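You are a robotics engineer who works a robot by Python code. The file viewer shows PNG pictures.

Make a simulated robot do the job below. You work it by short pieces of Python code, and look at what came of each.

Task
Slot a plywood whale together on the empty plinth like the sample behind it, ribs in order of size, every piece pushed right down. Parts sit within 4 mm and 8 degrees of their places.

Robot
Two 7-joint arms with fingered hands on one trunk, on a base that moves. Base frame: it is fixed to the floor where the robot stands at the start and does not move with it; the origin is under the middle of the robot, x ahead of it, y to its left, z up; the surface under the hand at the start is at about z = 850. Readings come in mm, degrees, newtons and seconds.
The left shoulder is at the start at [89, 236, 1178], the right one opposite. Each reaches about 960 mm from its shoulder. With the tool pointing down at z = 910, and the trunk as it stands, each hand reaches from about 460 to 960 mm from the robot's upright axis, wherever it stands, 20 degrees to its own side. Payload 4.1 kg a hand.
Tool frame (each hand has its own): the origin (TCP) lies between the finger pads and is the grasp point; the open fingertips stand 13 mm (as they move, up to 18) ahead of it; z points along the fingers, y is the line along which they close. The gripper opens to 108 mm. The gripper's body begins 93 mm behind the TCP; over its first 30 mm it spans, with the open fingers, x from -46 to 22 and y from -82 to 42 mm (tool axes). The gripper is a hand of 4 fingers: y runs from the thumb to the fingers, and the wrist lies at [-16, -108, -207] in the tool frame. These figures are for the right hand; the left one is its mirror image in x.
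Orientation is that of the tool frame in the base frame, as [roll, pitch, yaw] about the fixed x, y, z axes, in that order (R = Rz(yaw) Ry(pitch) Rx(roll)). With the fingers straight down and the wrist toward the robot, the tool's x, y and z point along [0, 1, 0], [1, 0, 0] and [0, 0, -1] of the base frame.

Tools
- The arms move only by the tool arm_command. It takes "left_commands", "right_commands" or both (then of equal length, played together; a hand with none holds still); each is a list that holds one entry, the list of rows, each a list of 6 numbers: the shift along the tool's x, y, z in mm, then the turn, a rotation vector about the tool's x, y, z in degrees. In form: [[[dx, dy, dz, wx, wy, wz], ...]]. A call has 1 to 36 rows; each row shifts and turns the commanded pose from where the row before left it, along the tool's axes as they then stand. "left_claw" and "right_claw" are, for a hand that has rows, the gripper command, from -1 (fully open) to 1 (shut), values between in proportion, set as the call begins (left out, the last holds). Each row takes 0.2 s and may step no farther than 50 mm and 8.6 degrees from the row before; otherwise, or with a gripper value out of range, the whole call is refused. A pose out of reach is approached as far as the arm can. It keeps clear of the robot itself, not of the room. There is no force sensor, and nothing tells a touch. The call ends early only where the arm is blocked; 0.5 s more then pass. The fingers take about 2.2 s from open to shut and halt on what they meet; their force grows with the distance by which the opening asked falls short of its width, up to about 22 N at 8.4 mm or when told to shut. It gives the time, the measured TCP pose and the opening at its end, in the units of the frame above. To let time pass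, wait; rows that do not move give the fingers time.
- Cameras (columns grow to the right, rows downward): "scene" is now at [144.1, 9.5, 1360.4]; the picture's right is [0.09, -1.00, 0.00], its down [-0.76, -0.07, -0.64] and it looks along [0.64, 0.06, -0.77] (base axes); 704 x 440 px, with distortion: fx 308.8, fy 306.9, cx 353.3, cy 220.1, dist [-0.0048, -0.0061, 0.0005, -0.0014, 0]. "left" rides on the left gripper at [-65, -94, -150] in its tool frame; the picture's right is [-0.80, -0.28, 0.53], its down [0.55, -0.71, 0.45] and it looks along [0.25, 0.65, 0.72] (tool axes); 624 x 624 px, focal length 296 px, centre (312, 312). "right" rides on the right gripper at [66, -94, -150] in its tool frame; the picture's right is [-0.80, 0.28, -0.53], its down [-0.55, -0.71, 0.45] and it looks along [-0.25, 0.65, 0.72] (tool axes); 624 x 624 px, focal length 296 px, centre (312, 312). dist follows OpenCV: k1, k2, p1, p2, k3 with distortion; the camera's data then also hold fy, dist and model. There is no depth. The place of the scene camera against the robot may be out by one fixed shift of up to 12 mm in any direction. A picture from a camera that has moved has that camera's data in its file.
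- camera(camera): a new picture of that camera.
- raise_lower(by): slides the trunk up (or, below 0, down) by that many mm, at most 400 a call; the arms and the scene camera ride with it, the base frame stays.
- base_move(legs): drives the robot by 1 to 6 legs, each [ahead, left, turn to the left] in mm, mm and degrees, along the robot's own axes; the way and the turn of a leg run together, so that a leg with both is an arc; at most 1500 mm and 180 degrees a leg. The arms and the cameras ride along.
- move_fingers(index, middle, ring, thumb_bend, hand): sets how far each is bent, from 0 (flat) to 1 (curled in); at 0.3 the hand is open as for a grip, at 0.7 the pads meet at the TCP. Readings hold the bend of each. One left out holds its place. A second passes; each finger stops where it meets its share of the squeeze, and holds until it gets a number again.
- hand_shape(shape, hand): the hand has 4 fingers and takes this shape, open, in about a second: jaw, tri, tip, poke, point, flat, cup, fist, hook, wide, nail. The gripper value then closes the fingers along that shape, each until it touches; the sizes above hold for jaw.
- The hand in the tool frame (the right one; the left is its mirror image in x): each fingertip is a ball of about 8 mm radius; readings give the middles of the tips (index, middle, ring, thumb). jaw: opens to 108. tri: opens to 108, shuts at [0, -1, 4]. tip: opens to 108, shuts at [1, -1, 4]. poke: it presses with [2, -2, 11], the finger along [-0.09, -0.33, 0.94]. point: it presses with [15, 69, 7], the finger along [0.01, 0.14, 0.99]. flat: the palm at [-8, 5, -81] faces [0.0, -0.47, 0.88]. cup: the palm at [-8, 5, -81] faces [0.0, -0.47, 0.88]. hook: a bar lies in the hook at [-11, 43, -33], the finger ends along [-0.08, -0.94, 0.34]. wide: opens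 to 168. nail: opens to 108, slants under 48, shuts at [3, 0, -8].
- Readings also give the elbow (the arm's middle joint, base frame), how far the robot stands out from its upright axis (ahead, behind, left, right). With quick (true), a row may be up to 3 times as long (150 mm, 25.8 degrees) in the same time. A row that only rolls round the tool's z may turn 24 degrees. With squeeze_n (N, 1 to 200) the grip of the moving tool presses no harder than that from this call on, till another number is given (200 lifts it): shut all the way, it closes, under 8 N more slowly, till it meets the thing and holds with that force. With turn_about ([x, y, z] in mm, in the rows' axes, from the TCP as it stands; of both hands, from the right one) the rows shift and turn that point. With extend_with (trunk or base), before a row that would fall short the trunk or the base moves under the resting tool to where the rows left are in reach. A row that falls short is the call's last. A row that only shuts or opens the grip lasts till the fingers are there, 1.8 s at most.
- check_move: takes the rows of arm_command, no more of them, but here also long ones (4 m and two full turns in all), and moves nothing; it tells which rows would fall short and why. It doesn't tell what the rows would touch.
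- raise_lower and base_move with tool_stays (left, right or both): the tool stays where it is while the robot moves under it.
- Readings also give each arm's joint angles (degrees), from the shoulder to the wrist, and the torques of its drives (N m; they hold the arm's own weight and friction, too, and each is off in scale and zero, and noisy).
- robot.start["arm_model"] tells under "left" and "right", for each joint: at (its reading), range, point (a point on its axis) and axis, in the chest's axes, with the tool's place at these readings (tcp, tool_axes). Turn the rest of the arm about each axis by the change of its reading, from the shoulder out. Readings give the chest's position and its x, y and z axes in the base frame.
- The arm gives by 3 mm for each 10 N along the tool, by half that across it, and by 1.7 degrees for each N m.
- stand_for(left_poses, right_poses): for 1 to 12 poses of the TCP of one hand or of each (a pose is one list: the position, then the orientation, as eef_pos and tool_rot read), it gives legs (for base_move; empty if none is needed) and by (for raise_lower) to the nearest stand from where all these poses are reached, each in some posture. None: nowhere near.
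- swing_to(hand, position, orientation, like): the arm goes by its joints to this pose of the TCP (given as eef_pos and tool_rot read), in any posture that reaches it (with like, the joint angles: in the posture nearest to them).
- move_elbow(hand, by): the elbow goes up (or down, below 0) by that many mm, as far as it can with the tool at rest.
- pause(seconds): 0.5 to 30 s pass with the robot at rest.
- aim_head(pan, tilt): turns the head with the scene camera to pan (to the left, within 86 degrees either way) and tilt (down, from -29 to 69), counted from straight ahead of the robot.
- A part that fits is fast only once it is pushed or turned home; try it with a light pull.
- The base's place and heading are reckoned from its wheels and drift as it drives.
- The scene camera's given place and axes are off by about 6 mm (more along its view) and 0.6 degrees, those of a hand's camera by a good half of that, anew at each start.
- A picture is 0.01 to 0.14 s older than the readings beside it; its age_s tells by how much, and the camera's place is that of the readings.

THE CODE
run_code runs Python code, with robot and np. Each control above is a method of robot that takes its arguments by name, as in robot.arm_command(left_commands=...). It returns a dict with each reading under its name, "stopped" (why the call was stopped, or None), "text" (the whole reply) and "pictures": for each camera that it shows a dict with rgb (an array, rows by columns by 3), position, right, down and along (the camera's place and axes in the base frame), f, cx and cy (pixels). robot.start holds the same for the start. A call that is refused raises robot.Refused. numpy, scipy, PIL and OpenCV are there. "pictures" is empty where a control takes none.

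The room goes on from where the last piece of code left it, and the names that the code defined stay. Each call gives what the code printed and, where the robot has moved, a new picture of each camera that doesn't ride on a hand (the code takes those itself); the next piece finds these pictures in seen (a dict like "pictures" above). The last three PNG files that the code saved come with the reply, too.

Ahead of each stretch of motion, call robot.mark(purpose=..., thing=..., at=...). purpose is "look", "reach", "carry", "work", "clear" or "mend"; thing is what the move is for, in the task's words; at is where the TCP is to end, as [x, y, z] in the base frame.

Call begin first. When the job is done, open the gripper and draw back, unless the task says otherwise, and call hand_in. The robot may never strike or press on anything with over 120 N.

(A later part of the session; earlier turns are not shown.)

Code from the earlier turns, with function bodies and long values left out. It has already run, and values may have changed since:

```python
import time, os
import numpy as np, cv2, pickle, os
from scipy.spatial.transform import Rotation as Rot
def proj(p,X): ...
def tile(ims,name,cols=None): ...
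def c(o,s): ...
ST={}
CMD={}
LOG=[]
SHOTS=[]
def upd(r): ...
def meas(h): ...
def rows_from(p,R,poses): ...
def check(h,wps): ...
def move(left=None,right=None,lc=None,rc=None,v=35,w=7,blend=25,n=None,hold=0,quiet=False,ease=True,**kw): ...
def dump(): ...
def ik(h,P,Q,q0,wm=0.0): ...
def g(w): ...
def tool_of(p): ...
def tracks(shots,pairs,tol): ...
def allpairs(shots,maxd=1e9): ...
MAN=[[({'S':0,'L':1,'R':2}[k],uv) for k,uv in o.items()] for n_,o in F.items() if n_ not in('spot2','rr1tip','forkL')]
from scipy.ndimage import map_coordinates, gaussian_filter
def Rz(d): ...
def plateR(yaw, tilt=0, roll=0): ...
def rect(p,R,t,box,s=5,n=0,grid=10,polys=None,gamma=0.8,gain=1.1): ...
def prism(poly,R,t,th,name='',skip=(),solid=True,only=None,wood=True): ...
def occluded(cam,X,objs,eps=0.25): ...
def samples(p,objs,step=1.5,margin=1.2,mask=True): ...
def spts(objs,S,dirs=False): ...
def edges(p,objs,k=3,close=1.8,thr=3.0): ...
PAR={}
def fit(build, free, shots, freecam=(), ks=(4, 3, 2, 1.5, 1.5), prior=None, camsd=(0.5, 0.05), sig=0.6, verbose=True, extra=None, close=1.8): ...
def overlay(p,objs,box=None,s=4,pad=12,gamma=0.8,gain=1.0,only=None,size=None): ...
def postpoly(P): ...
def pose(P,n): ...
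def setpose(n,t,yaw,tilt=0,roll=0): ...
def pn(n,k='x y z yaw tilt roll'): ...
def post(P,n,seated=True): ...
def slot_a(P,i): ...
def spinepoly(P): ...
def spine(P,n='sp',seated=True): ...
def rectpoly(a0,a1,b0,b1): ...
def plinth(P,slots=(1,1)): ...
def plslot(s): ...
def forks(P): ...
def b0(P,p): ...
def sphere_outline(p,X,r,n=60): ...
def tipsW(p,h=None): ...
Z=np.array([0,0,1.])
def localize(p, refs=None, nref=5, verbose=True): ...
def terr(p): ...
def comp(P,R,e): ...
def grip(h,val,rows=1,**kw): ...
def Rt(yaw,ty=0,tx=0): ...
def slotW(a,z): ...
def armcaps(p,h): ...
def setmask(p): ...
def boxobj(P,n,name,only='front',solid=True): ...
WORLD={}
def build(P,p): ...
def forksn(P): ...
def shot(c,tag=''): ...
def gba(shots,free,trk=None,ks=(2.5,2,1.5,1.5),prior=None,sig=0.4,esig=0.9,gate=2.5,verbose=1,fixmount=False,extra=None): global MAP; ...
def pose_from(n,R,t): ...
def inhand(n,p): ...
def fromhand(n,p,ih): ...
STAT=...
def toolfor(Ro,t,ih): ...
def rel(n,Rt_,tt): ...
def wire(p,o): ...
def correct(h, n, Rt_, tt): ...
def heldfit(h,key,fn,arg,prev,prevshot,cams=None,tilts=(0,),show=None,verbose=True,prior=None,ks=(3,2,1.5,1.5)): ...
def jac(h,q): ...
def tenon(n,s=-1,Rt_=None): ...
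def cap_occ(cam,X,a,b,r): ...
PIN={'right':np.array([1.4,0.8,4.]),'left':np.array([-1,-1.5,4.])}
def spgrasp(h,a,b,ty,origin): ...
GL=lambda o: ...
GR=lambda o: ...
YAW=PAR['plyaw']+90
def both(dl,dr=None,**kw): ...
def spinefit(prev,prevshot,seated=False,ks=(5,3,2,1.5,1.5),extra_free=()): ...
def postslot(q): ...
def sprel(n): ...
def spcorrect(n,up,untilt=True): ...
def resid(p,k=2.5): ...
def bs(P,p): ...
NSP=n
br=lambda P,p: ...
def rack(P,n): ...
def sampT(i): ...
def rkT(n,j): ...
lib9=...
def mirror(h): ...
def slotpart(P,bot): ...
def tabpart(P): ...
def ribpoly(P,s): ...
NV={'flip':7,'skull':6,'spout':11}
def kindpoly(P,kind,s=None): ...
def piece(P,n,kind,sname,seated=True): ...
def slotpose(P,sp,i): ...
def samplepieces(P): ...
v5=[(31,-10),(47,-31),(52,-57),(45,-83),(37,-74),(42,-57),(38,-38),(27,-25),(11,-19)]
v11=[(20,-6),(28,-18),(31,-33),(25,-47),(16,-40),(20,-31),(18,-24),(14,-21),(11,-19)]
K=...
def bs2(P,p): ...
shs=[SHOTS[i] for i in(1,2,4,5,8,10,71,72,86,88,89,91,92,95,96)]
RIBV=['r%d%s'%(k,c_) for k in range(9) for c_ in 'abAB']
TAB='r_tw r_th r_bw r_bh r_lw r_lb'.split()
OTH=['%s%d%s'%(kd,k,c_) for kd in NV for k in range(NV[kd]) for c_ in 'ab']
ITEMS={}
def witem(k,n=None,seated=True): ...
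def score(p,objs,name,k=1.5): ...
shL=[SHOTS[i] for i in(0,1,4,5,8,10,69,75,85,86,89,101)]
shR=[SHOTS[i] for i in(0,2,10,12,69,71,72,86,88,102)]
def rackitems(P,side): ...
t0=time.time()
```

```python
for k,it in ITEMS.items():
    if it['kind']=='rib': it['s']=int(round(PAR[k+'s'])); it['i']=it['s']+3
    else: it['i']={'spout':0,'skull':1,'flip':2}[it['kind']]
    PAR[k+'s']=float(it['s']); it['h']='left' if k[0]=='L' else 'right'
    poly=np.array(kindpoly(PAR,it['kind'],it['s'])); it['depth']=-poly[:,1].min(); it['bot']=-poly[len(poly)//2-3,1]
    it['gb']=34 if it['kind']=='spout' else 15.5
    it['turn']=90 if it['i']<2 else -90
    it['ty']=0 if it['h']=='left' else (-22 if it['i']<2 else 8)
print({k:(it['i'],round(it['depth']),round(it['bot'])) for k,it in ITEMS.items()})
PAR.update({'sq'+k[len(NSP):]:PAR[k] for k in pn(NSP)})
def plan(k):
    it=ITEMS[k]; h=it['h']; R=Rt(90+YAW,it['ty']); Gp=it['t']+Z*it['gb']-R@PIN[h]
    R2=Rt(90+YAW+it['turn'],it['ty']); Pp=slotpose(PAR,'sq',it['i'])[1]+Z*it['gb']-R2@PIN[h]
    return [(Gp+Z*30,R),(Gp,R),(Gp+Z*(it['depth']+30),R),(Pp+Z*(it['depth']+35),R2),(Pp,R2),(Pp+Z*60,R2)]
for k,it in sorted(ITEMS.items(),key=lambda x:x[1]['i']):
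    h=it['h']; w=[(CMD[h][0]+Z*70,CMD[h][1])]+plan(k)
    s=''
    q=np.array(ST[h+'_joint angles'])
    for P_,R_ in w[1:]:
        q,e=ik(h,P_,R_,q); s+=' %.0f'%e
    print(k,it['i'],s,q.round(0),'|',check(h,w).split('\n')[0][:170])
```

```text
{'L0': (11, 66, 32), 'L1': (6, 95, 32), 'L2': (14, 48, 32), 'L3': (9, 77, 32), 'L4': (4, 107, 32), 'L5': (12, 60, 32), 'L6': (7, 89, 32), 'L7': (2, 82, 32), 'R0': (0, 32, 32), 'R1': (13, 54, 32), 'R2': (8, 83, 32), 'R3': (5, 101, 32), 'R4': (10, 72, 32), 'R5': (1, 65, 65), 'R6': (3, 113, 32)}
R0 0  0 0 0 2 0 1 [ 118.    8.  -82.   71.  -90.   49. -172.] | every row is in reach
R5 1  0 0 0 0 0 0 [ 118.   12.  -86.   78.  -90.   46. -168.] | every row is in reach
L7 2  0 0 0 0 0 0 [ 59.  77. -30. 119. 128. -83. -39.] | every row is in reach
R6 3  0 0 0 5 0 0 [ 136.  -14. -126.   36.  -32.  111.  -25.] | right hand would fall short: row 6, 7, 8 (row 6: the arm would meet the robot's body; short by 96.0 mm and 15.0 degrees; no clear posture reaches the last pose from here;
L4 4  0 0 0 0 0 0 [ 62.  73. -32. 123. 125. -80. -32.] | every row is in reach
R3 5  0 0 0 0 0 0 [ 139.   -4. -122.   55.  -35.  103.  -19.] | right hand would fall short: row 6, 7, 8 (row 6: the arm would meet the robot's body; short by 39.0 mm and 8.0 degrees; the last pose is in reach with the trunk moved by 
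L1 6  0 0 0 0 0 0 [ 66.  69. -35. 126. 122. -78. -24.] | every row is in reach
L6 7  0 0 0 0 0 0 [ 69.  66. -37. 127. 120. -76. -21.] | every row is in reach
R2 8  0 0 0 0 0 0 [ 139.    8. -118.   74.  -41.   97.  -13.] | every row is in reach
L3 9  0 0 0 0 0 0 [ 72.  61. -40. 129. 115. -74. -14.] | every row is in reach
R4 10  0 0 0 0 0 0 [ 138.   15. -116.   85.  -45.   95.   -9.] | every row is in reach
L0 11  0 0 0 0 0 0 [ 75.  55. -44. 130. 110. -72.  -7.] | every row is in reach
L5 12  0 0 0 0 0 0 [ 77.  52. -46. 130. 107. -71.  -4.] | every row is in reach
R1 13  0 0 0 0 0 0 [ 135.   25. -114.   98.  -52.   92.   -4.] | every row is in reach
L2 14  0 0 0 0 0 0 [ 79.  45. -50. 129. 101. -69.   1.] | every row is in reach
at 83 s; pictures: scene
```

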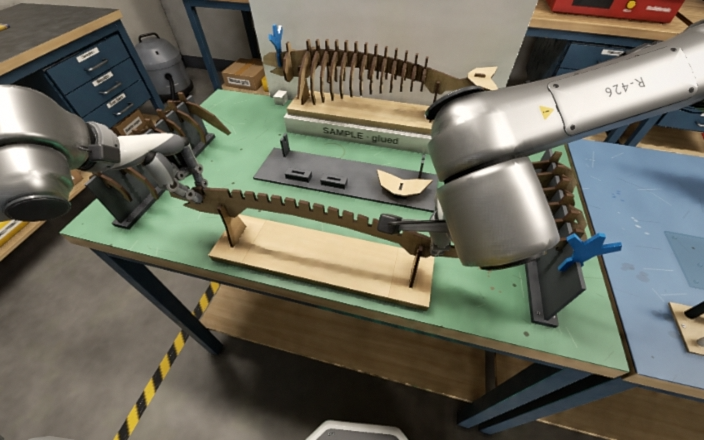

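```python
lib10 = r'''
def placed(P,k,meas=False):
    it=ITEMS[k]; R,t=slotpose(P,'sq',it['i'])
    if it['turn']>0: R=R@np.diag([-1.,1,-1])
    o=np.array([P[k+'o'+c_] for c_ in 'abn']); w=np.array([P[k+'w'+c_] for c_ in 'abn'])
    poly=kindpoly(P,it['kind'],it['s']); m=len(poly)//2
    return prism(poly,R@Rot.from_rotvec(w,degrees=True).as_matrix(),t+R@o,P['th'],k,skip=tuple(range(m-3,m+2)),only=None if meas else 'none')
def slotframe(k):
    it=ITEMS[k]; R,t=slotpose(PAR,'sq',it['i'])
    return (R@np.diag([-1.,1,-1]) if it['turn']>0 else R),t
def perr(k,n):
    Rs_,ts=slotframe(k); R,t=pose(PAR,n); it=ITEMS[k]
    L=lambda b:Rs_.T@(t+R[:,1]*b-ts)
    return np.array([L(-it['bot'])[0],L(0)[1],L(-16)[2]]),Rot.from_matrix(Rs_.T@R).as_rotvec(degrees=True)
def gpose(k):
    it=ITEMS[k]; R=Rt(90+YAW,it['ty']); Ro,t=pose(PAR,k)
    return t+Ro[:,1]*it['gb']-R@PIN[it['h']],R
def hoverpose(k): P_,R=gpose(k); return P_+Z*(28 if ITEMS[k]['kind']!='spout' else 48),R
def near_world(p,side):
    p['world']={a:b for a,b in p['world'].items() if not(a in ITEMS and b[0]=='piece' and a[0]!=side and b[1][0]==a)}
def onlyb(names): return lambda P,p:[dict(o,E=o['E'] if o['name'] in names else o['E'][:0]) for o in build(P,p)]
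def grasp(k):
    it=ITEMS[k]; h=it['h']; p=shot(h,'hover '+k); near_world(p,k[0])
    pr={f:(PAR[f],0.4 if f[-1] in 'xyz' else 1.0) for f in pn(k)}
    gba([p],pn(k),ks=(4,3,2,1.5),fixmount=True,verbose=0,prior=pr); e=terr(p)
    print('hover',k,'terr',e[0],'moved',pose(PAR,k)[1]-it['t'],resid(p).get(k))
    move(**{h:[comp(*gpose(k),(e[0],e[1]*0))]},v=14,quiet=True)
    r=upd(robot.arm_command(**{h+'_commands':[[[0.]*6]],h+'_claw':1.0},squeeze_n=SQ)); LOG.append((dict(ST),dict(CMD)))
    q=shot(h,'grip '+k); near_world(q,k[0]); n='h%d'%q['id']; PAR.update({n+f[len(k):]:PAR[f] for f in pn(k)})
    q['world'][k]=('piece',(n,it['kind'],k+'s',True)); del WORLD[k]
    pr={f:(PAR[f],0.4 if f[-1] in 'xyz' else 2.0) for f in pn(n)}
    gba([q],pn(n),ks=(3,2,1.5),fixmount=True,verbose=0,prior=pr)
    it['n'],it['p']=n,q; it['hoverp']=p
    print('gripped: pinch in piece',pinchpt(k),'tilt/roll',round(PAR[n+'tilt'],1),round(PAR[n+'roll'],1),ST[h+'_fingertips'][0],ST[h+'_fingertips'][3],resid(q).get(n))
    return q
def pinchpt(k,n=None,p=None,P=None):
    it=ITEMS[k]; R,t=pose(P or PAR,n or it['n']); Pt,Rt_=tool_of(p or it['p']); return R.T@(Pt+Rt_@PIN[it['h']]-t)
def lookheld(k,seated=False,tilts=(0,),ks=(4,3,2,1.5,1.5),slip=0,cams=None):
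    it=ITEMS[k]; h=it['h']; ps=[shot(c_,'held '+k) for c_ in (cams or (h,'scene'))]; n='h%d'%ps[0]['id']
    ih=inhand(it['n'],it['p']); pp=pinchpt(k); fromhand(n,ps[0],ih)
    for p in ps: near_world(p,'none'); p['world'][k]=('heldocc',(n,it['kind'],k+'s'))
    pr={f:(PAR[f],0.7 if f[-1] in 'xy' else 0.2 if f[-1]=='z' else 1.0 if f=='sqtilt' else 0.1) for f in pn('sq')}
    gba(ps,pn('sq'),ks=(4,3,2,1.5),fixmount=True,verbose=0,prior=pr)
    for p in ps: p['world'][k]=('piece',(n,it['kind'],k+'s',seated))
    ex=lambda P:(pinchpt(k,n,ps[0],P)-pp)/np.array([0.8,1.0+slip,0.6])
    best=None; c0=PIN[h]; ob=onlyb([n])
    for dt in tilts:
        dt=np.r_[dt,0,0] if np.isscalar(dt) else np.array(dt,float); fromhand(n,ps[0],ih); R,t=pose(PAR,n); pv=t+R@pp
        D=Rot.from_rotvec(R@dt[:3],degrees=True).as_matrix(); pose_from(n,D@R,pv+D@(t-pv)+(R[:,1]*dt[3] if len(dt)>3 else 0))
        fit(ob,pn(n),ps,ks=ks,verbose=False,extra=ex)
        sc=np.array([score(p,build(PAR,p),n) for p in ps]); val=sc[:,0].sum()-0.25*sc[:,1].sum()
        if best is None or val>best[0]: best=(val,sc,{f:PAR[f] for f in pn(n)})
    PAR.update(best[2]); R,t=inhand(n,ps[0]); it['n'],it['p'],it['ps']=n,ps[0],ps
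    e,w=perr(k,n)
    print(k,'err(across,up,along)',e,'rot',w,'| pinch',pinchpt(k),'turned',Rot.from_matrix(ih[0].T@R).as_rotvec(degrees=True),'score',best[1].round().astype(int).tolist(),'terr',terr(ps[0])[0],'sqtilt %.1f'%PAR['sqtilt'])
    return e,w
def heldocc(P,n,kind,sname):
    o=piece(P,n,kind,sname); o['E']=o['E'][:0]; return o
def carry(k,d=None):
    it=ITEMS[k]; h=it['h']; ih=inhand(it['n'],it['p']); Rs_,ts=slotframe(k); d=it['bot']+4 if d is None else d
    R0_=Rt(90+YAW+it['turn'],it['ty'])
    ihn=(Rt(90+YAW,it['ty']).T@plateR(90+YAW),None); P_=ts+Z*(d+pinchpt(k)[1])+Rs_[:,0]*pinchpt(k)[0]-R0_@PIN[h]
    P_=P_-TERR[h,it['turn']]
    robot.mark(purpose='carry',thing=NAME(k),at=[float(x) for x in P_-Z*d])
    p,R=CMD[h]; gb=it['gb']; top=max(1016+22,1000+62 if (h=='left' and it['i']>1) else 0)
    z1=976+24+it['depth']+gb+12; z2=max(1016+24+it['depth']+gb+14,P_[2]+25)
    if h=='left' and it['i']<9: z2=max(z2,997+64+it['depth']+gb+14)
    if it['i']<2: z2=max(1016+it['depth']+gb+25,P_[2]+25)
    w=[(np.r_[p[:2],p[2]+40],R),(np.r_[p[:2],z1+8],R)]
    if h=='left' and it['i']<9:
        Rm=Rot.from_rotvec(Z*it['turn']*0.55,degrees=True).as_matrix()@R; w+=[(np.r_[p[:2]*0.55+P_[:2]*0.45,z2+4],Rm)]
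    w+=[(np.r_[P_[:2],z2+6],R0_),(P_,R0_)]
    move(**{h:w},v=36,w=7.5,blend=22,quiet=True)
def NAME(k):
    it=ITEMS[k]; return {'spout':'spout','skull':'skull','flip':'flippers'}.get(it['kind']) or 'rib %d of 12'%(it['s']+1)
def adjust(k,d,rot=None,n=None,gain=1.0):
    it=ITEMS[k]; h=it['h']; e,w=perr(k,it['n']); Rs_,ts=slotframe(k)
    if rot is None: rot=max(abs(w[0]),abs(w[2]))>1.5 or abs(w[1])>2.5
    if rot: a,b=correct(h,it['n'],Rs_,ts+Rs_[:,1]*d)
    else: a,b=CMD[h][0]+Rs_@np.array([-e[0]*gain,d-e[1],-e[2]*gain]),CMD[h][1]
    dz=CMD[h][0][2]-a[2]
    if dz>8: move(**{h:[(a+Z*dz*0.55,b),(a,b)]},n=n or 4,blend=0,ease=False,quiet=True)
    else: move(**{h:[(a,b)]},n=n or 2,quiet=True)
def seat(k,d=-2.0):
    it=ITEMS[k]; h=it['h']; e,w=perr(k,it['n']); Rs_,ts=slotframe(k); p,R=CMD[h]
    lat=Rs_@np.array([-e[0],0,-e[2]])*0.8; end=p+lat-Z*(e[1]-d)
    R_,t_=pose(PAR,it['n']); pc_=Rs_.T@(t_+R_[:,1]*it['gb']-ts); end=end-Rs_@np.array([pc_[0]-e[0],0,pc_[2]-e[2]])*0.7
    robot.mark(purpose='work',thing=NAME(k),at=[float(x) for x in end])
    a=p+lat-Z*1.0; b=a-Z*min(6,e[1]-d-2)
    poses=[(a,R),(a*0.55+b*0.45,R),(b,R)]+[(b+(end-b)*f,R) for f in(0.4,0.8,1.0)]
    if e[1]-d>30: poses=poses[:3]+[(b+(end-b)*f,R) for f in(0.25,0.5,0.75,0.92,1.0)]
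    rawmove(h,poses)
def rawmove(h,poses,**kw):
    r=upd(robot.arm_command(**{h+'_commands':[rows_from(*CMD[h],poses)]},**kw)); CMD[h]=poses[-1]; LOG.append((dict(ST),dict(CMD)))
    if r['stopped']: print('STOPPED',r['stopped']); CMD[h]=meas(h); raise RuntimeError('stopped')
def showheld(k,name='a.png',size=640,extra=None):
    it=ITEMS[k]; ims=[overlay(p,build(PAR,p),only=[it['n']],size=size,pad=14,gamma=0.6) for p in it['ps']]
    tile(ims,name)
def register(k):
    it=ITEMS[k]
    for c_ in 'abn': PAR[k+'o'+c_]=0.; PAR[k+'w'+c_]=0.
    WORLD[k]=('placed',(k,False)); it['done']=True
SQ=2
TERR={('left',-90):np.array([-1.2,0,0.]),('right',90):np.array([0.8,-0.8,0.]),('right',-90):np.array([0,-1,0.])}
'''
open('lib10.py','w').write(lib10); exec(lib10)
PIN={'right':np.array([1.2,0,4.]),'left':np.array([-1.3,-1.7,4.])}
for k,it in ITEMS.items():
    if it['h']=='right' and it['i'] in(0,1,3,5): it['turn']=90; it['ty']=-26
    WORLD[k]=('piece',(k,it['kind'],k+'s',True))
WORLD.pop('forks',None); WORLD['plinth']=('plinth',((0,0),)); WORLD['spine']=('spine',('sq',True)); WORLD['rkl']=('rack',('kl',)); WORLD['rkr']=('rack',('kr',))
for q in('q1','q2'): PAR[q+'z']=PAR['plz']
for k in('R5','R0','R3','R6'): print(k,check('right',[(CMD['right'][0]+Z*70,CMD['right'][1])]+plan(k)).split('\n')[0][:170])
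robot.mark(purpose='clear',thing='spine',at=[float(x) for x in CMD['right'][0]+Z*60])
both([Z*3.5],n=1,hold=2,lc=g(15),rc=g(15),quiet=True)
robot.mark(purpose='reach',thing='skull',at=[float(x) for x in gpose('R5')[0]])
pl,Rl=CMD['left']; pr_,Rr_=CMD['right']; a,b=hoverpose('L2'); c_,d_=hoverpose('R5')
move(left=[(pl+Z*55,Rl),(a+Z*18,b),(a,b)],right=[(pr_+Z*65,Rr_),(c_+Z*22,d_),(c_,d_)],v=32,blend=20)
Lh=shot('left','over L2'); Rh=shot('right','over R5'); Sh=shot('scene','spine done')
gba([Lh,Rh,Sh],pn('sq')+pn('q1','x y tilt')+pn('q2','x y tilt'),ks=(4,3,2,1.5),fixmount=True,verbose=2)
tile([overlay(Lh,build(PAR,Lh),(150,200,550,600),2.3),overlay(Rh,build(PAR,Rh),(74,200,474,600),2.3)],'a.png')
```

```text
R5 every row is in reach
R0 right hand would fall short: row 7, 8 (row 7: the arm would meet the other arm; short by 44.0 mm and 0.0 degrees; another posture of the arm reaches the last pose; with e
R3 every row is in reach
R6 every row is in reach
left t=87.4 pos [ 618.9  532.3 1023. ] rot [179.9   0.2  80.2] err [-1.39  2.44 -0.7 ] [-0.21 -0.06 -0.15] w=14.7
right t=87.4 pos [ 613.9 -335.5 1025.3] rot [-180.    26.4   80.2] err [-0.29 -2.52  1.52] [-0.39  0.07 -0.15] w=13.2
sqx=489.50(0.50) sqy=276.79(0.35) sqz=915.98(0.58) sqyaw=-99.68(0.12) sqtilt=0.14(0.28) sqroll=0.01(0.16) q1x=489.77(1.17) q1y=277.57(0.97) q1tilt=0.09(0.65) q2x=431.13(1.05) q2y=-68.32(0.56) q2tilt=0.13(0.48)
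116 left 1 0.00 (1946, 0.3) [ 0.81 -0.41  0.52] [-0.06 -0.05  0.05]
117 right 1 0.00 (1869, 0.33) [-0.79 -0.45 -0.36] [-0.01 -0.05 -0.1 ]
118 scene 1 0.00 (2397, 0.14) [ 0.16 -0.22  0.32] [ 0.02  0.03 -0.  ]
at 87 s; pictures: scene, a.png
```

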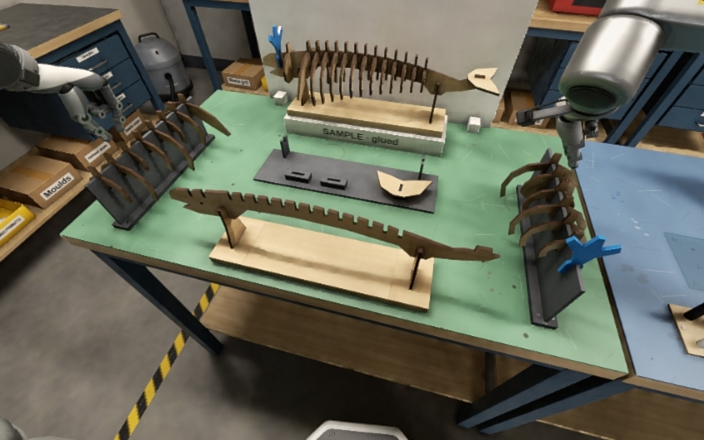

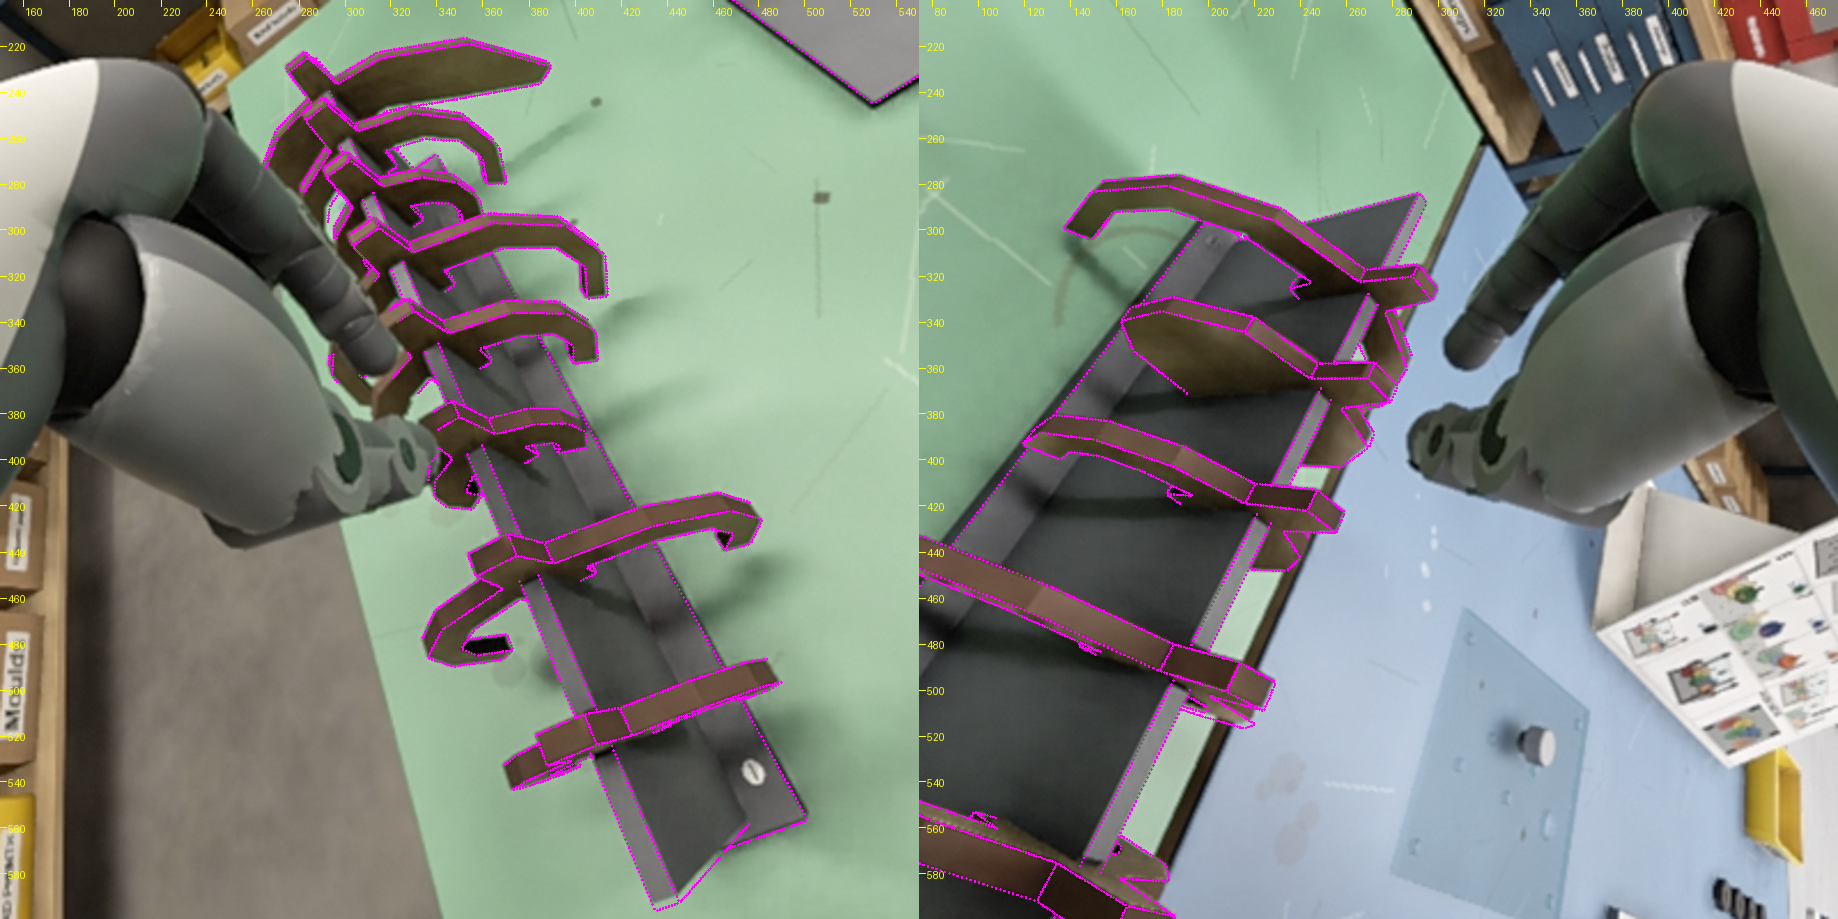

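```python
RK={k:v for k,v in WORLD.items() if k in ITEMS or k in('rkl','rkr')}
ids=(0,1,2,4,5,10,12,69,71,72,75,85,86,88,89,101,102,103,116,117,118)
use=[SHOTS[i] for i in ids]
for p in use: p['world']=dict({a:b for a,b in p['world'].items() if a!='rk'},**RK)
for i in(101,102,103): SHOTS[i]['world']['plinth']=('plinth',((0,0),))
t0=time.time(); TR=tracks(use,[(a,b) for a,b in allpairs(use,260) if a['R'][:,2]@b['R'][:,2]>0.75],2.5)+MAN
fr=pn('kl','x y z yaw')+pn('kr','x y z yaw')+'rk_l rk_bl rk_bw rk_bh rk_th th'.split()+RIBV+TAB+OTH+STAT+pn('h101')+pn('sq')+pn('q1','x y tilt')+pn('q2','x y tilt')+pn('h10')+pn('h12')+pn('h75')+'pl_l pl_w s_pitch'.split()
pr={f:(PAR[f],0.6) for f in RIBV+TAB+OTH}
for k in ITEMS: fr+=pn(k); pr.update({f:(PAR[f],1.0) for f in pn(k)})
import io,contextlib
buf=io.StringIO()
with contextlib.redirect_stdout(buf): gba(use,fr,TR,verbose=2,prior=pr,ks=(2,1.5,1.5))
o=buf.getvalue().split('\n'); print('\n'.join(o[:4])); print('\n'.join(o[-8:])); print(time.time()-t0)
print({k:round(float(PAR[k]),2) for k in 'plx ply plz plyaw pl_l s_pitch th rk_th klz krz sqz r_tw r_th r_bw r_lw r_lb'.split()})
for k,it in ITEMS.items(): it['t']=pose(PAR,k)[1]
for q in('q1','q2'): PAR[q+'z']=PAR['plz']
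YAW=PAR['plyaw']+90; U=Rz(YAW)@[1,0,0]; Vv=Rz(YAW)@[0,1,0]
print(np.round(kindpoly(PAR,'skull')[:11],1).tolist()); dump()
```

```text
points 2886
left [-1.42 -0.43  3.17] [-0.19 -0.   -0.28] sd [0.26 0.25 0.28] [0.03 0.03 0.03] [ 0.11 -0.03  0.06]
right [ 1.05  0.97 -2.49] [-0.15 -0.37  0.06] sd [0.27 0.27 0.3 ] [0.03 0.03 0.03] [-0.11  0.01  0.05]
scene [-4.22 -5.19 -9.48] [-0.08  0.03  0.34] sd [0.59 0.52 0.89] [0.08 0.05 0.05] [-0.52  0.22  0.01]
89 left 156 0.20 (1350, 0.17) [-0.41 -0.09 -1.11] [-0.03 -0.04  0.04]
101 left 535 0.27 (1839, 0.16) [ 0.31 -0.53  0.19] [-0.02  0.04  0.  ]
102 right 1 0.00 (1930, 0.16) [-0.32 -0.14  0.48] [ 0.04 -0.05  0.08]
103 scene 1 0.00 (1207, 0.11) [ 0.    0.03 -0.12] [-0.   -0.01 -0.01]
116 left 151 0.20 (1962, 0.18) [ 0.92 -0.18  0.33] [-0.08 -0.01  0.02]
117 right 24 0.23 (1872, 0.18) [-0.31 -0.71 -0.85] [-0.03  0.04  0.  ]
118 scene 1 0.00 (2447, 0.13) [0.02 0.02 0.05] [0.   0.01 0.  ]

68.08562707901001
{'plx': 459.56, 'ply': 104.61, 'plz': 872.74, 'plyaw': -99.62, 'pl_l': 210.45, 's_pitch': 24.05, 'th': 5.75, 'rk_th': 6.26, 'klz': 975.98, 'krz': 975.72, 'sqz': 915.78, 'r_tw': 5.93, 'r_th': 22.18, 'r_bw': 7.84, 'r_lw': 9.86, 'r_lb': -31.74}
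[[5.9, 22.2], [7.8, -0.5], [30.8, -6.8], [45.1, -30.6], [45.2, -53.7], [30.9, -65.9], [14.0, -65.7], [8.0, -65.1], [4.4, -65.1], [3.2, -63.1], [3.2, -16.0]]
at 87 s; pictures: none, as the robot has not moved
```

```python
k='R5'
q=grasp(k)
overlay(q,build(PAR,q),(170,280,370,450),4.5,gamma=0.6).save('a.png')
it=ITEMS[k]; print(check('right',plan(k)[2:]).split('\n')[0][:170])
```

```text
hover R5 terr [-0.9  -3.56  0.62] moved [ 0.15 -0.05  0.1 ] (232, 0.32)
gripped: pinch in piece [ 1.28 15.74  0.05] tilt/roll 1.0 -0.7 [2.1, 9.3, 3.5] [0.4, -10.0, 3.6] (177, 0.19)
every row is in reach
at 90 s; pictures: scene, a.png
```

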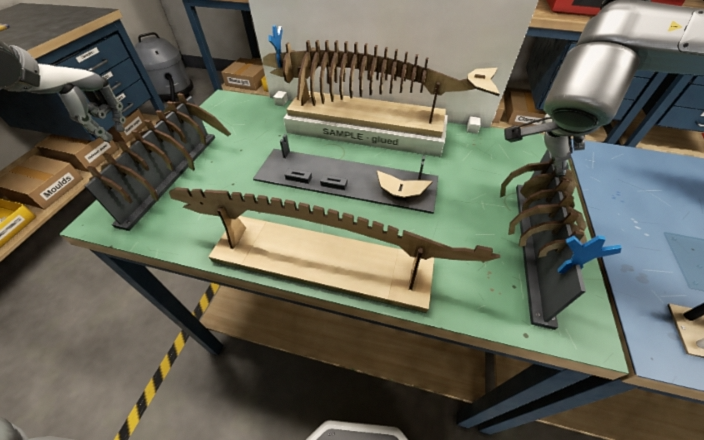

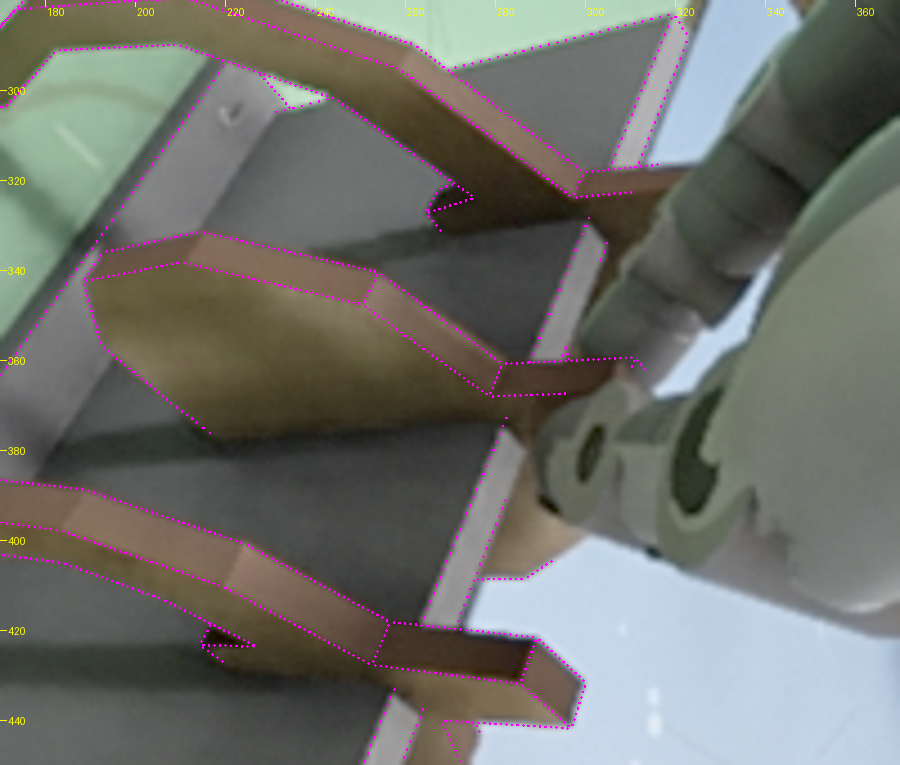

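```python
lib10=lib10.replace("w=[(np.r_[p[:2],p[2]+40],R),(np.r_[p[:2],z1+8],R)]","w=[(np.r_[p[:2],z1+8],R)] if p[2]<z1 else []")
open('lib10.py','w').write(lib10); exec(lib10)
robot.mark(purpose='carry',thing='skull',at=[float(x) for x in plan(k)[4][0]])
p,R=CMD['right']; move(right=[(p+Z*105,R)],v=22)
e,w=lookheld(k,tilts=(0,3,-3))
it=ITEMS[k]; Rh_,th_=pose(PAR,it['n'])
tile([overlay(it['p'],build(PAR,it['p']),only=[it['n']],size=700,gamma=0.6),rect(it['p'],Rh_,th_,(-50,-75,50,25),7,n=-2.9,polys=[kindpoly(PAR,'skull')],gamma=0.6)],'a.png')
```

```text
right t=91.9 pos [ 615.2 -329.4 1100.9] rot [-180.    26.4   80.2] err [-0.3  -0.25  0.44] [-0.39  0.07 -0.18] w=3.3
R5 err(across,up,along) [-224.81   78.78 -608.75] rot [  1.42 -90.53   1.25] | pinch [ 1.45 15.95 -0.59] turned [ 0.5  -1.1   0.58] score [[224, 288], [66, 151]] terr [-0.14 -1.6   1.03] sqtilt 0.1
at 92 s; pictures: scene, a.png
```

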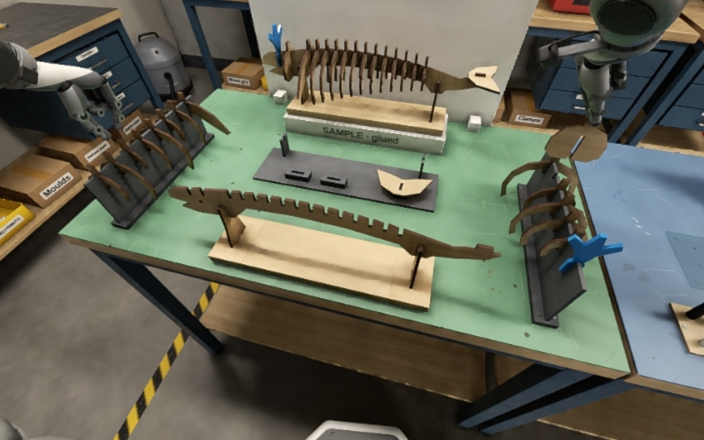

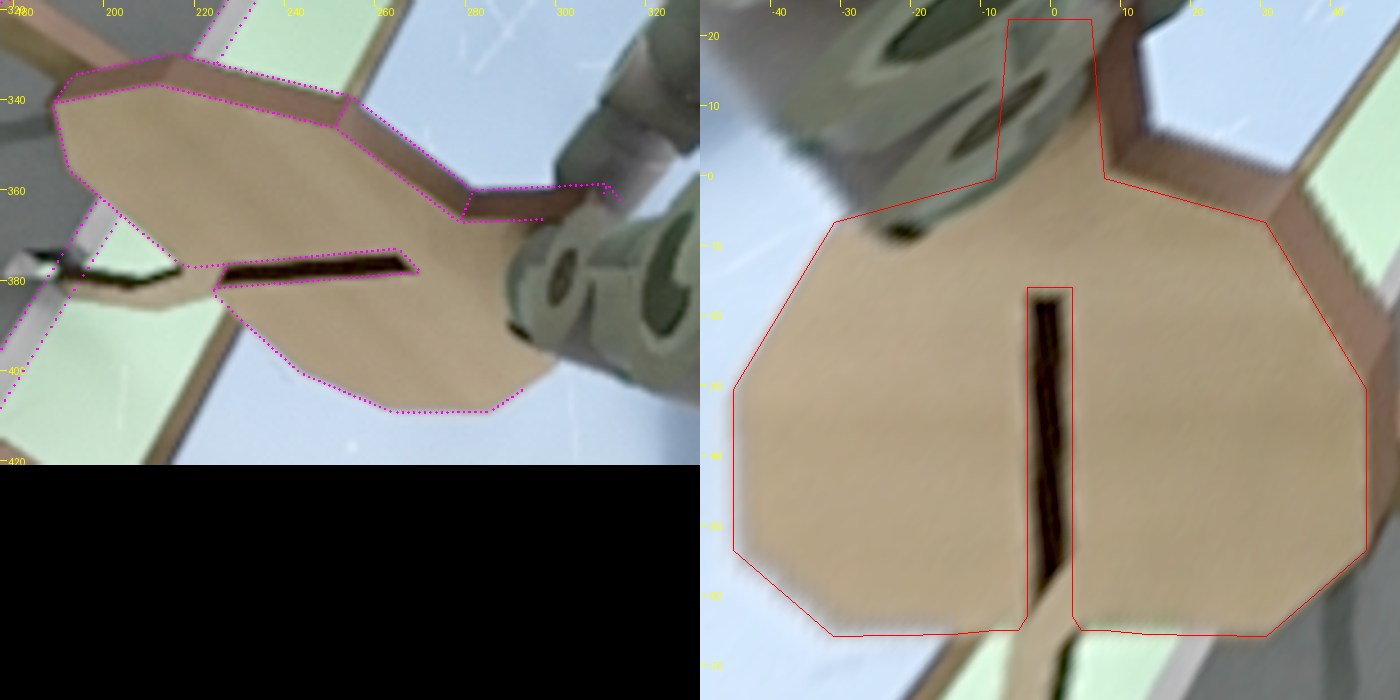

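```python
PAR['skull5b']=PAR['skull4b']=PAR['skull3b']=-65.8; ITEMS['R5']['bot']=65.8
carry(k)
e,w=lookheld(k,tilts=(0,3,-3)); showheld(k)
```

```text
R5 err(across,up,along) [-0.56 67.02  2.24] rot [0.79 3.63 0.6 ] | pinch [ 1.78 16.1   0.3 ] turned [-0.93  4.4   0.13] score [[197, 277], [100, 130]] terr [ 1.8   1.8  -2.55] sqtilt 0.3
at 97 s; pictures: scene, a.png
```

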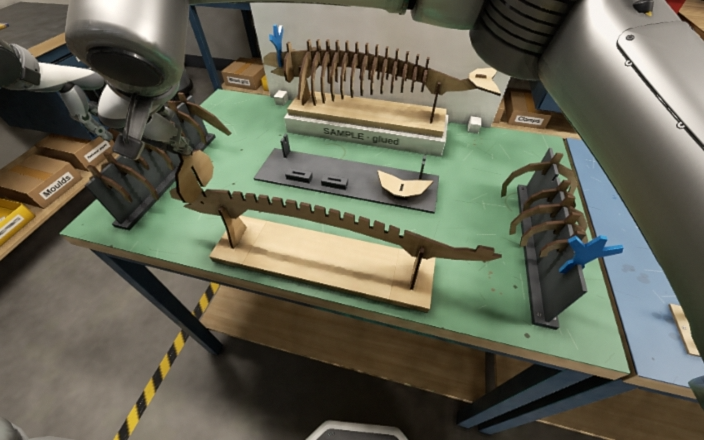

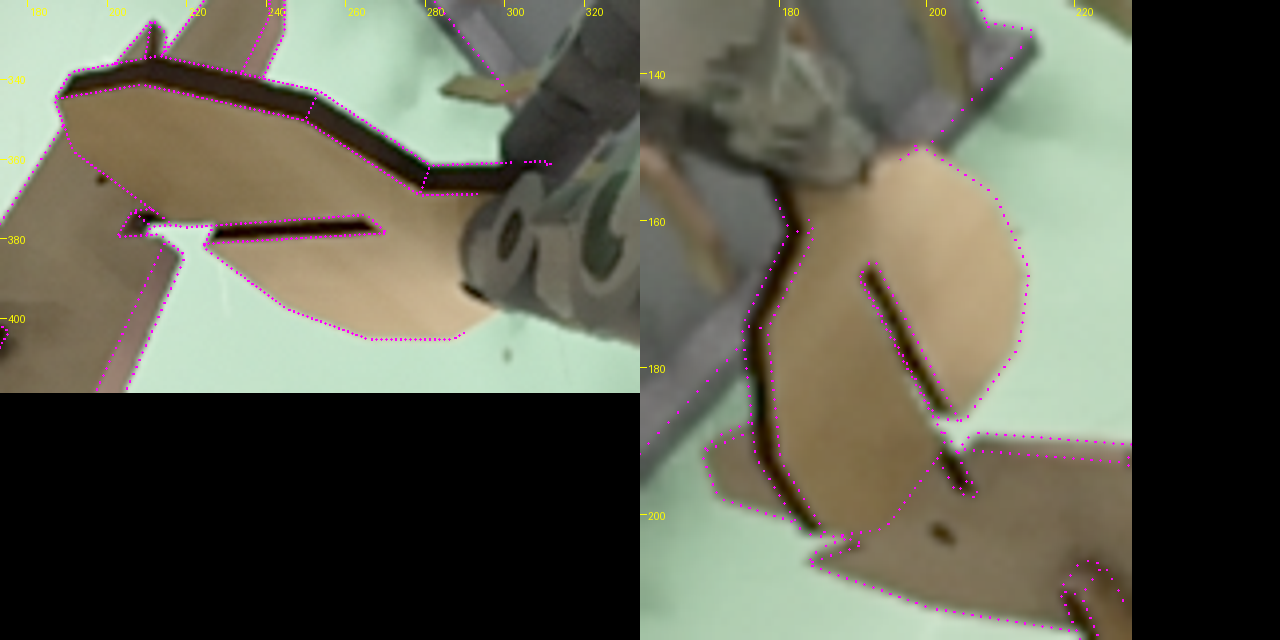

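```python
adjust(k,54); e,w=lookheld(k)
if abs(e[0])<1.0:
    adjust(k,20,rot=False,n=5); e,w=lookheld(k,seated=False)
showheld(k)
```

```text
R5 err(across,up,along) [ 5.51 58.95 -1.37] rot [2.67 1.37 3.3 ] | pinch [ 2.38 11.79 -0.53] turned [2.52 1.06 3.87] score [[69, 272], [23, 122]] terr [ 1.23  0.93 -1.71] sqtilt -0.4
at 98 s; pictures: scene, a.png
```

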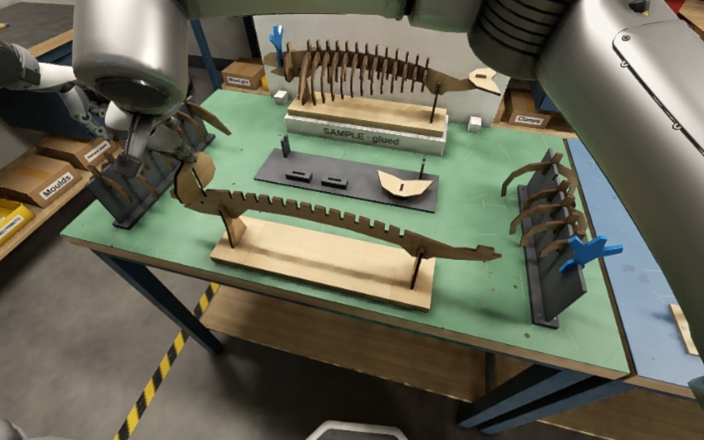

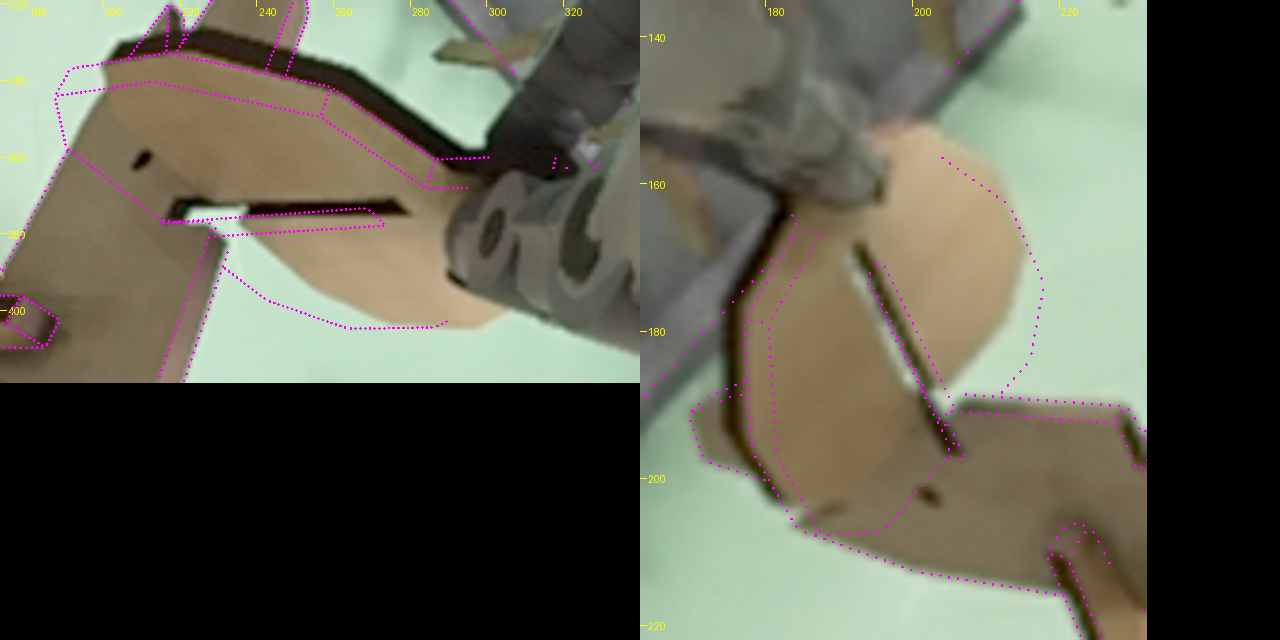

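```python
def refit(k,inits,ks=(5,4,3,2,1.5,1.5)):
    it=ITEMS[k]; n=it['n']; ps=it['ps']; best=None; ob=onlyb([n])
    ex=lambda P:[pinchpt(k,n,ps[0],P)[2]/0.8]
    for R,t in inits:
        pose_from(n,R,t); fit(ob,pn(n),ps,ks=ks,verbose=False,extra=ex)
        sc=np.array([score(p,build(PAR,p),n) for p in ps]); val=sc[:,0].sum()-0.25*sc[:,1].sum()
        if best is None or val>best[0]: best=(val,sc,{f:PAR[f] for f in pn(n)})
    PAR.update(best[2]); e,w=perr(k,n); print(k,'refit err',e,'rot',w,'pinch',pinchpt(k),best[1].round().astype(int).tolist()); return e,w
Rs_,ts=slotframe(k)
e,w=refit(k,[(Rs_,ts+Z*d) for d in(66,63)]+[(Rs_@Rot.from_rotvec([3,0,0],degrees=True).as_matrix(),ts+Z*65+Rs_[:,2]*2)])
showheld(k); print(ST['right_fingertips'])
```

```text
R5 refit err [ 1.55 65.91  0.5 ] rot [-2.25 -2.61 -1.38] pinch [ 0.13  4.98 -0.33] [[190, 280], [82, 122]]
[[1.0, 8.8, 3.8], [-8.3, -4.2, -55.4], [-27.0, -6.9, -64.7], [0.7, -9.6, 3.4]]
at 98 s; pictures: a.png
```

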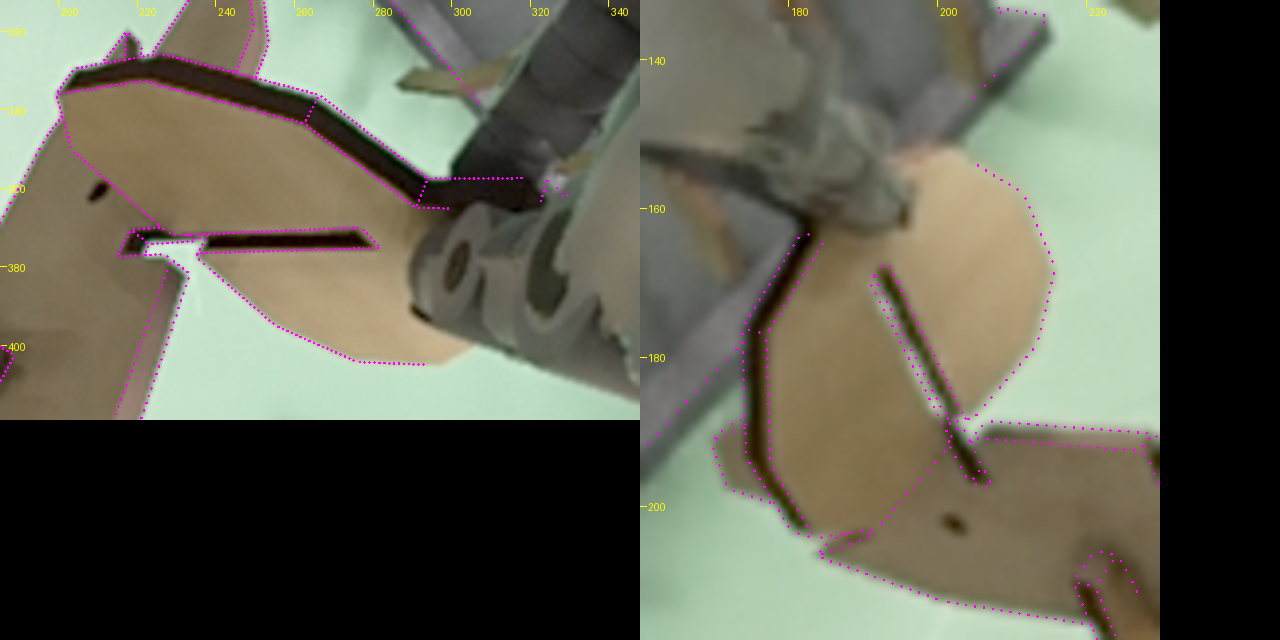

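```python
robot.mark(purpose='mend',thing='skull',at=[float(x) for x in CMD['right'][0]+Z*4])
a,b=correct('right',ITEMS[k]['n'],Rs_,ts+Z*70); p,R=CMD['right']
rawmove('right',[(p+Z*4,R),(a+Z*1,b),(a,b)])
e,w=lookheld(k,tilts=(0,3,-3))
```

```text
R5 err(across,up,along) [-4.53 70.38  0.26] rot [ 1.28 -0.87 -2.33] | pinch [ 0.01  4.74 -1.18] turned [ 1.63 -0.43 -2.84] score [[90, 274], [53, 124]] terr [ 2.17  0.74 -1.53] sqtilt 0.3
at 99 s; pictures: scene
```

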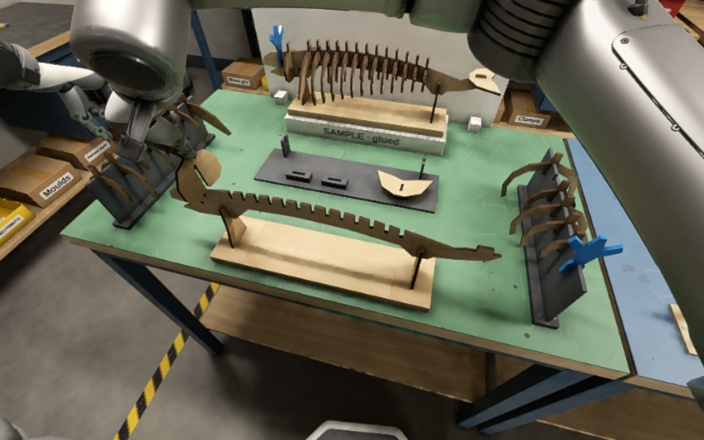

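```python
lib11 = r'''
def coarse(k,top=4,slips=(0,),rng=(8,12,8)):
    it=ITEMS[k]; n=it['n']; ps=it['ps']; pp=it['pp']; R,t=it['pred']; pv=t+R@pp; pose_from(n,R,t); D_=[]
    for p in ps:
        objs=onlyb([n])(PAR,p); sm=samples(p,objs,step=2.5)
        if sm is None: continue
        X=spts(objs,sm[0]); L=(X-t)@R
        if 'gr' not in p:
            im=gaussian_filter((np.asarray(p['rgb'])/255.)**0.7*255,(1.1,1.1,0)); gy,gx=np.gradient(im,axis=(0,1)); p['gr']=(gx,gy)
        D_.append((p,L,sm[2]))
    G=np.array([(a,b,c_,s) for a in np.arange(-rng[0],rng[0]+.1,2) for b in np.arange(-rng[1],rng[1]+.1,3) for c_ in np.arange(-rng[2],rng[2]+.1,2) for s in slips],float)
    Rg=R@Rot.from_rotvec(G[:,:3],degrees=True).as_matrix(); tg=pv-np.einsum('gij,gj->gi',Rg,pp-G[:,3:4]*[0,1,0]); sc=np.zeros(len(G))
    for p,L,N in D_:
        X=np.einsum('gij,nj->gni',Rg,L)+tg[:,None]; uv=proj(p,X.reshape(-1,3)).reshape(len(G),-1,2); H,W=p['rgb'].shape[:2]
        u=np.clip(uv[...,0].astype(int),0,W-1); v=np.clip(uv[...,1].astype(int),0,H-1)
        m=np.linalg.norm(p['gr'][0][v,u]*N[None,:,0:1]+p['gr'][1][v,u]*N[None,:,1:2],axis=2); sc+=np.sqrt(np.minimum(m,40)).sum(1)
    out=[];used=[]
    for i in np.argsort(-sc):
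        if all(np.abs((G[i]-G[j])/[2,3,2,2]).max()>1.1 for j in used): used.append(i); out.append((Rg[i],tg[i]))
        if len(out)==top: break
    return out
_lookheld=lookheld
def lookheld(k,slips=(0,),force=False,**kw):
    it=ITEMS[k]; ih=inhand(it['n'],it['p']); it['pp']=pinchpt(k)
    buf=io.StringIO()
    with contextlib.redirect_stdout(buf): e,w=_lookheld(k,**kw)
    P_,R_=tool_of(it['p']); it['pred']=(R_@ih[0],P_+R_@ih[1]); it['ih_prev']=ih
    return recheck(k,slips,force)
def recheck(k,slips=(0,),force=False):
    it=ITEMS[k]; n=it['n']; ps=it['ps']; ob=onlyb([n]); pp=it['pp']
    val=lambda sc:sc[:,0].sum()-0.25*sc[:,1].sum()
    sc=np.array([score(p,build(PAR,p),n) for p in ps]); best=(val(sc),sc,{f:PAR[f] for f in pn(n)})
    if force or sc[0,0]<0.66*sc[0,1] or len(slips)>1:
        if sc[0,0]<0.5*sc[0,1] and len(slips)==1: slips=(0,2,4,6,8,10,12)
        ex=lambda P:(pinchpt(k,n,ps[0],P)-pp)/np.array([1.2,1.2 if len(slips)==1 else 8,0.7])
        for R,t in coarse(k,slips=slips):
            pose_from(n,R,t); fit(ob,pn(n),ps,ks=(3,2,2,1.5,1.5),verbose=False,extra=ex)
            sc=np.array([score(p,build(PAR,p),n) for p in ps])
            if val(sc)>best[0]: best=(val(sc),sc,{f:PAR[f] for f in pn(n)})
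    PAR.update(best[2]); e,w=perr(k,n); it['q']=best[1][0,0]/max(best[1][0,1],1)
    print('%s t=%.0f err'%(k,ST['time']),e,'rot',w.round(1),'| pinch',pinchpt(k).round(1),'turned',Rot.from_matrix(it['ih_prev'][0].T@inhand(n,ps[0])[0]).as_rotvec(degrees=True).round(1),best[1].round().astype(int).tolist(),'terr',terr(ps[0])[0].round(1),'sqtilt %.1f'%PAR['sqtilt'])
    return e,w
'''
open('lib11.py','w').write(lib11); exec(lib11)
it=ITEMS[k]; it['pp']=np.array([0.13,4.98,-0.33]); it['pred']=pose(PAR,it['n']); it['ih_prev']=inhand(it['n'],it['p'])
t0=time.time(); e,w=recheck(k,force=True); print(time.time()-t0); showheld(k)
```

```text
R5 t=99 err [-1.03 69.18 -2.74] rot [ 7.7 -4.6  0.5] | pinch [ 0.3  5.9 -0.7] turned [ 6.5 -3.6  2.8] [[188, 325], [86, 133]] terr [ 2.2  0.7 -1.5] sqtilt 0.3
9.544981956481934
at 99 s; pictures: a.png
```

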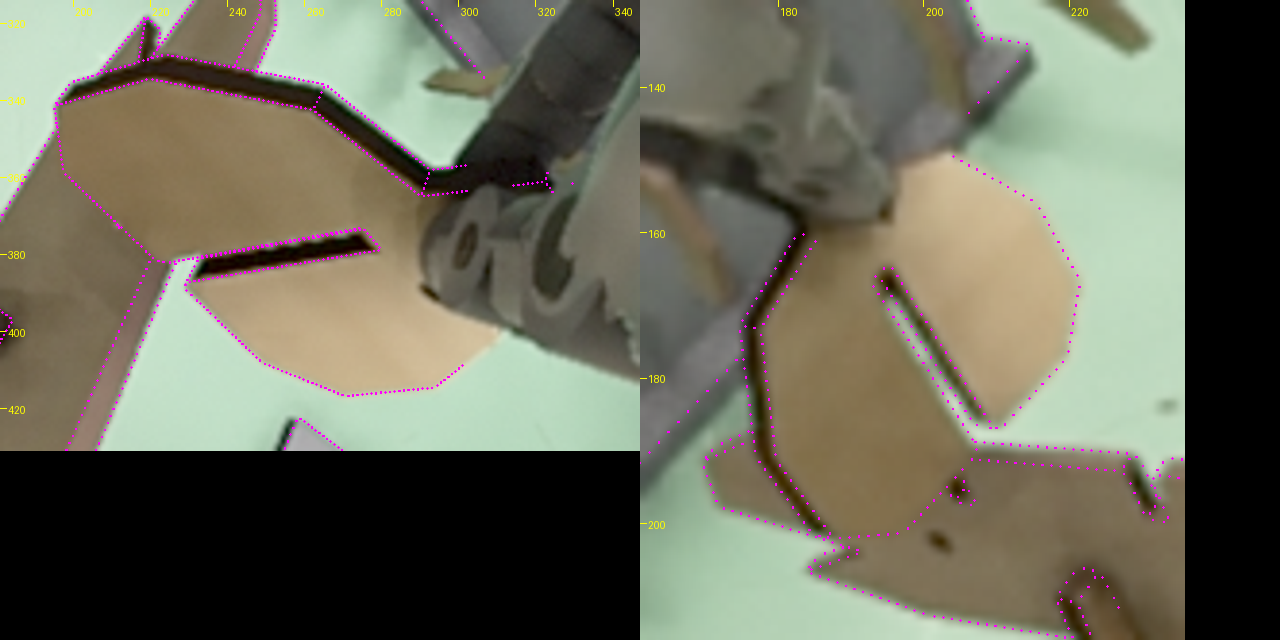

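```python
a,b=correct('right',ITEMS[k]['n'],Rs_,ts+Z*70); print(check('right',[(a,b),(a-Z*70,b)]).split('\n')[0][:200])
move(right=[(a,b)],n=4)
e,w=lookheld(k)
```

```text
every row is in reach
right t=100.1 pos [ 492.3  301.9 1080.7] rot [173.6  25.1 171. ] err [ 1.27 -0.79 -2.16] [-0.42  0.09 -0.33] w=1.1
R5 t=100 err [-1.26 70.59 -1.12] rot [1.2 0.1 0.1] | pinch [ 0.4  6.1 -0.9] turned [ 0.9 -0.2 -0.5] [[189, 324], [58, 95]] terr [ 2.6  0.4 -0.5] sqtilt 0.2
at 100 s; pictures: scene
```

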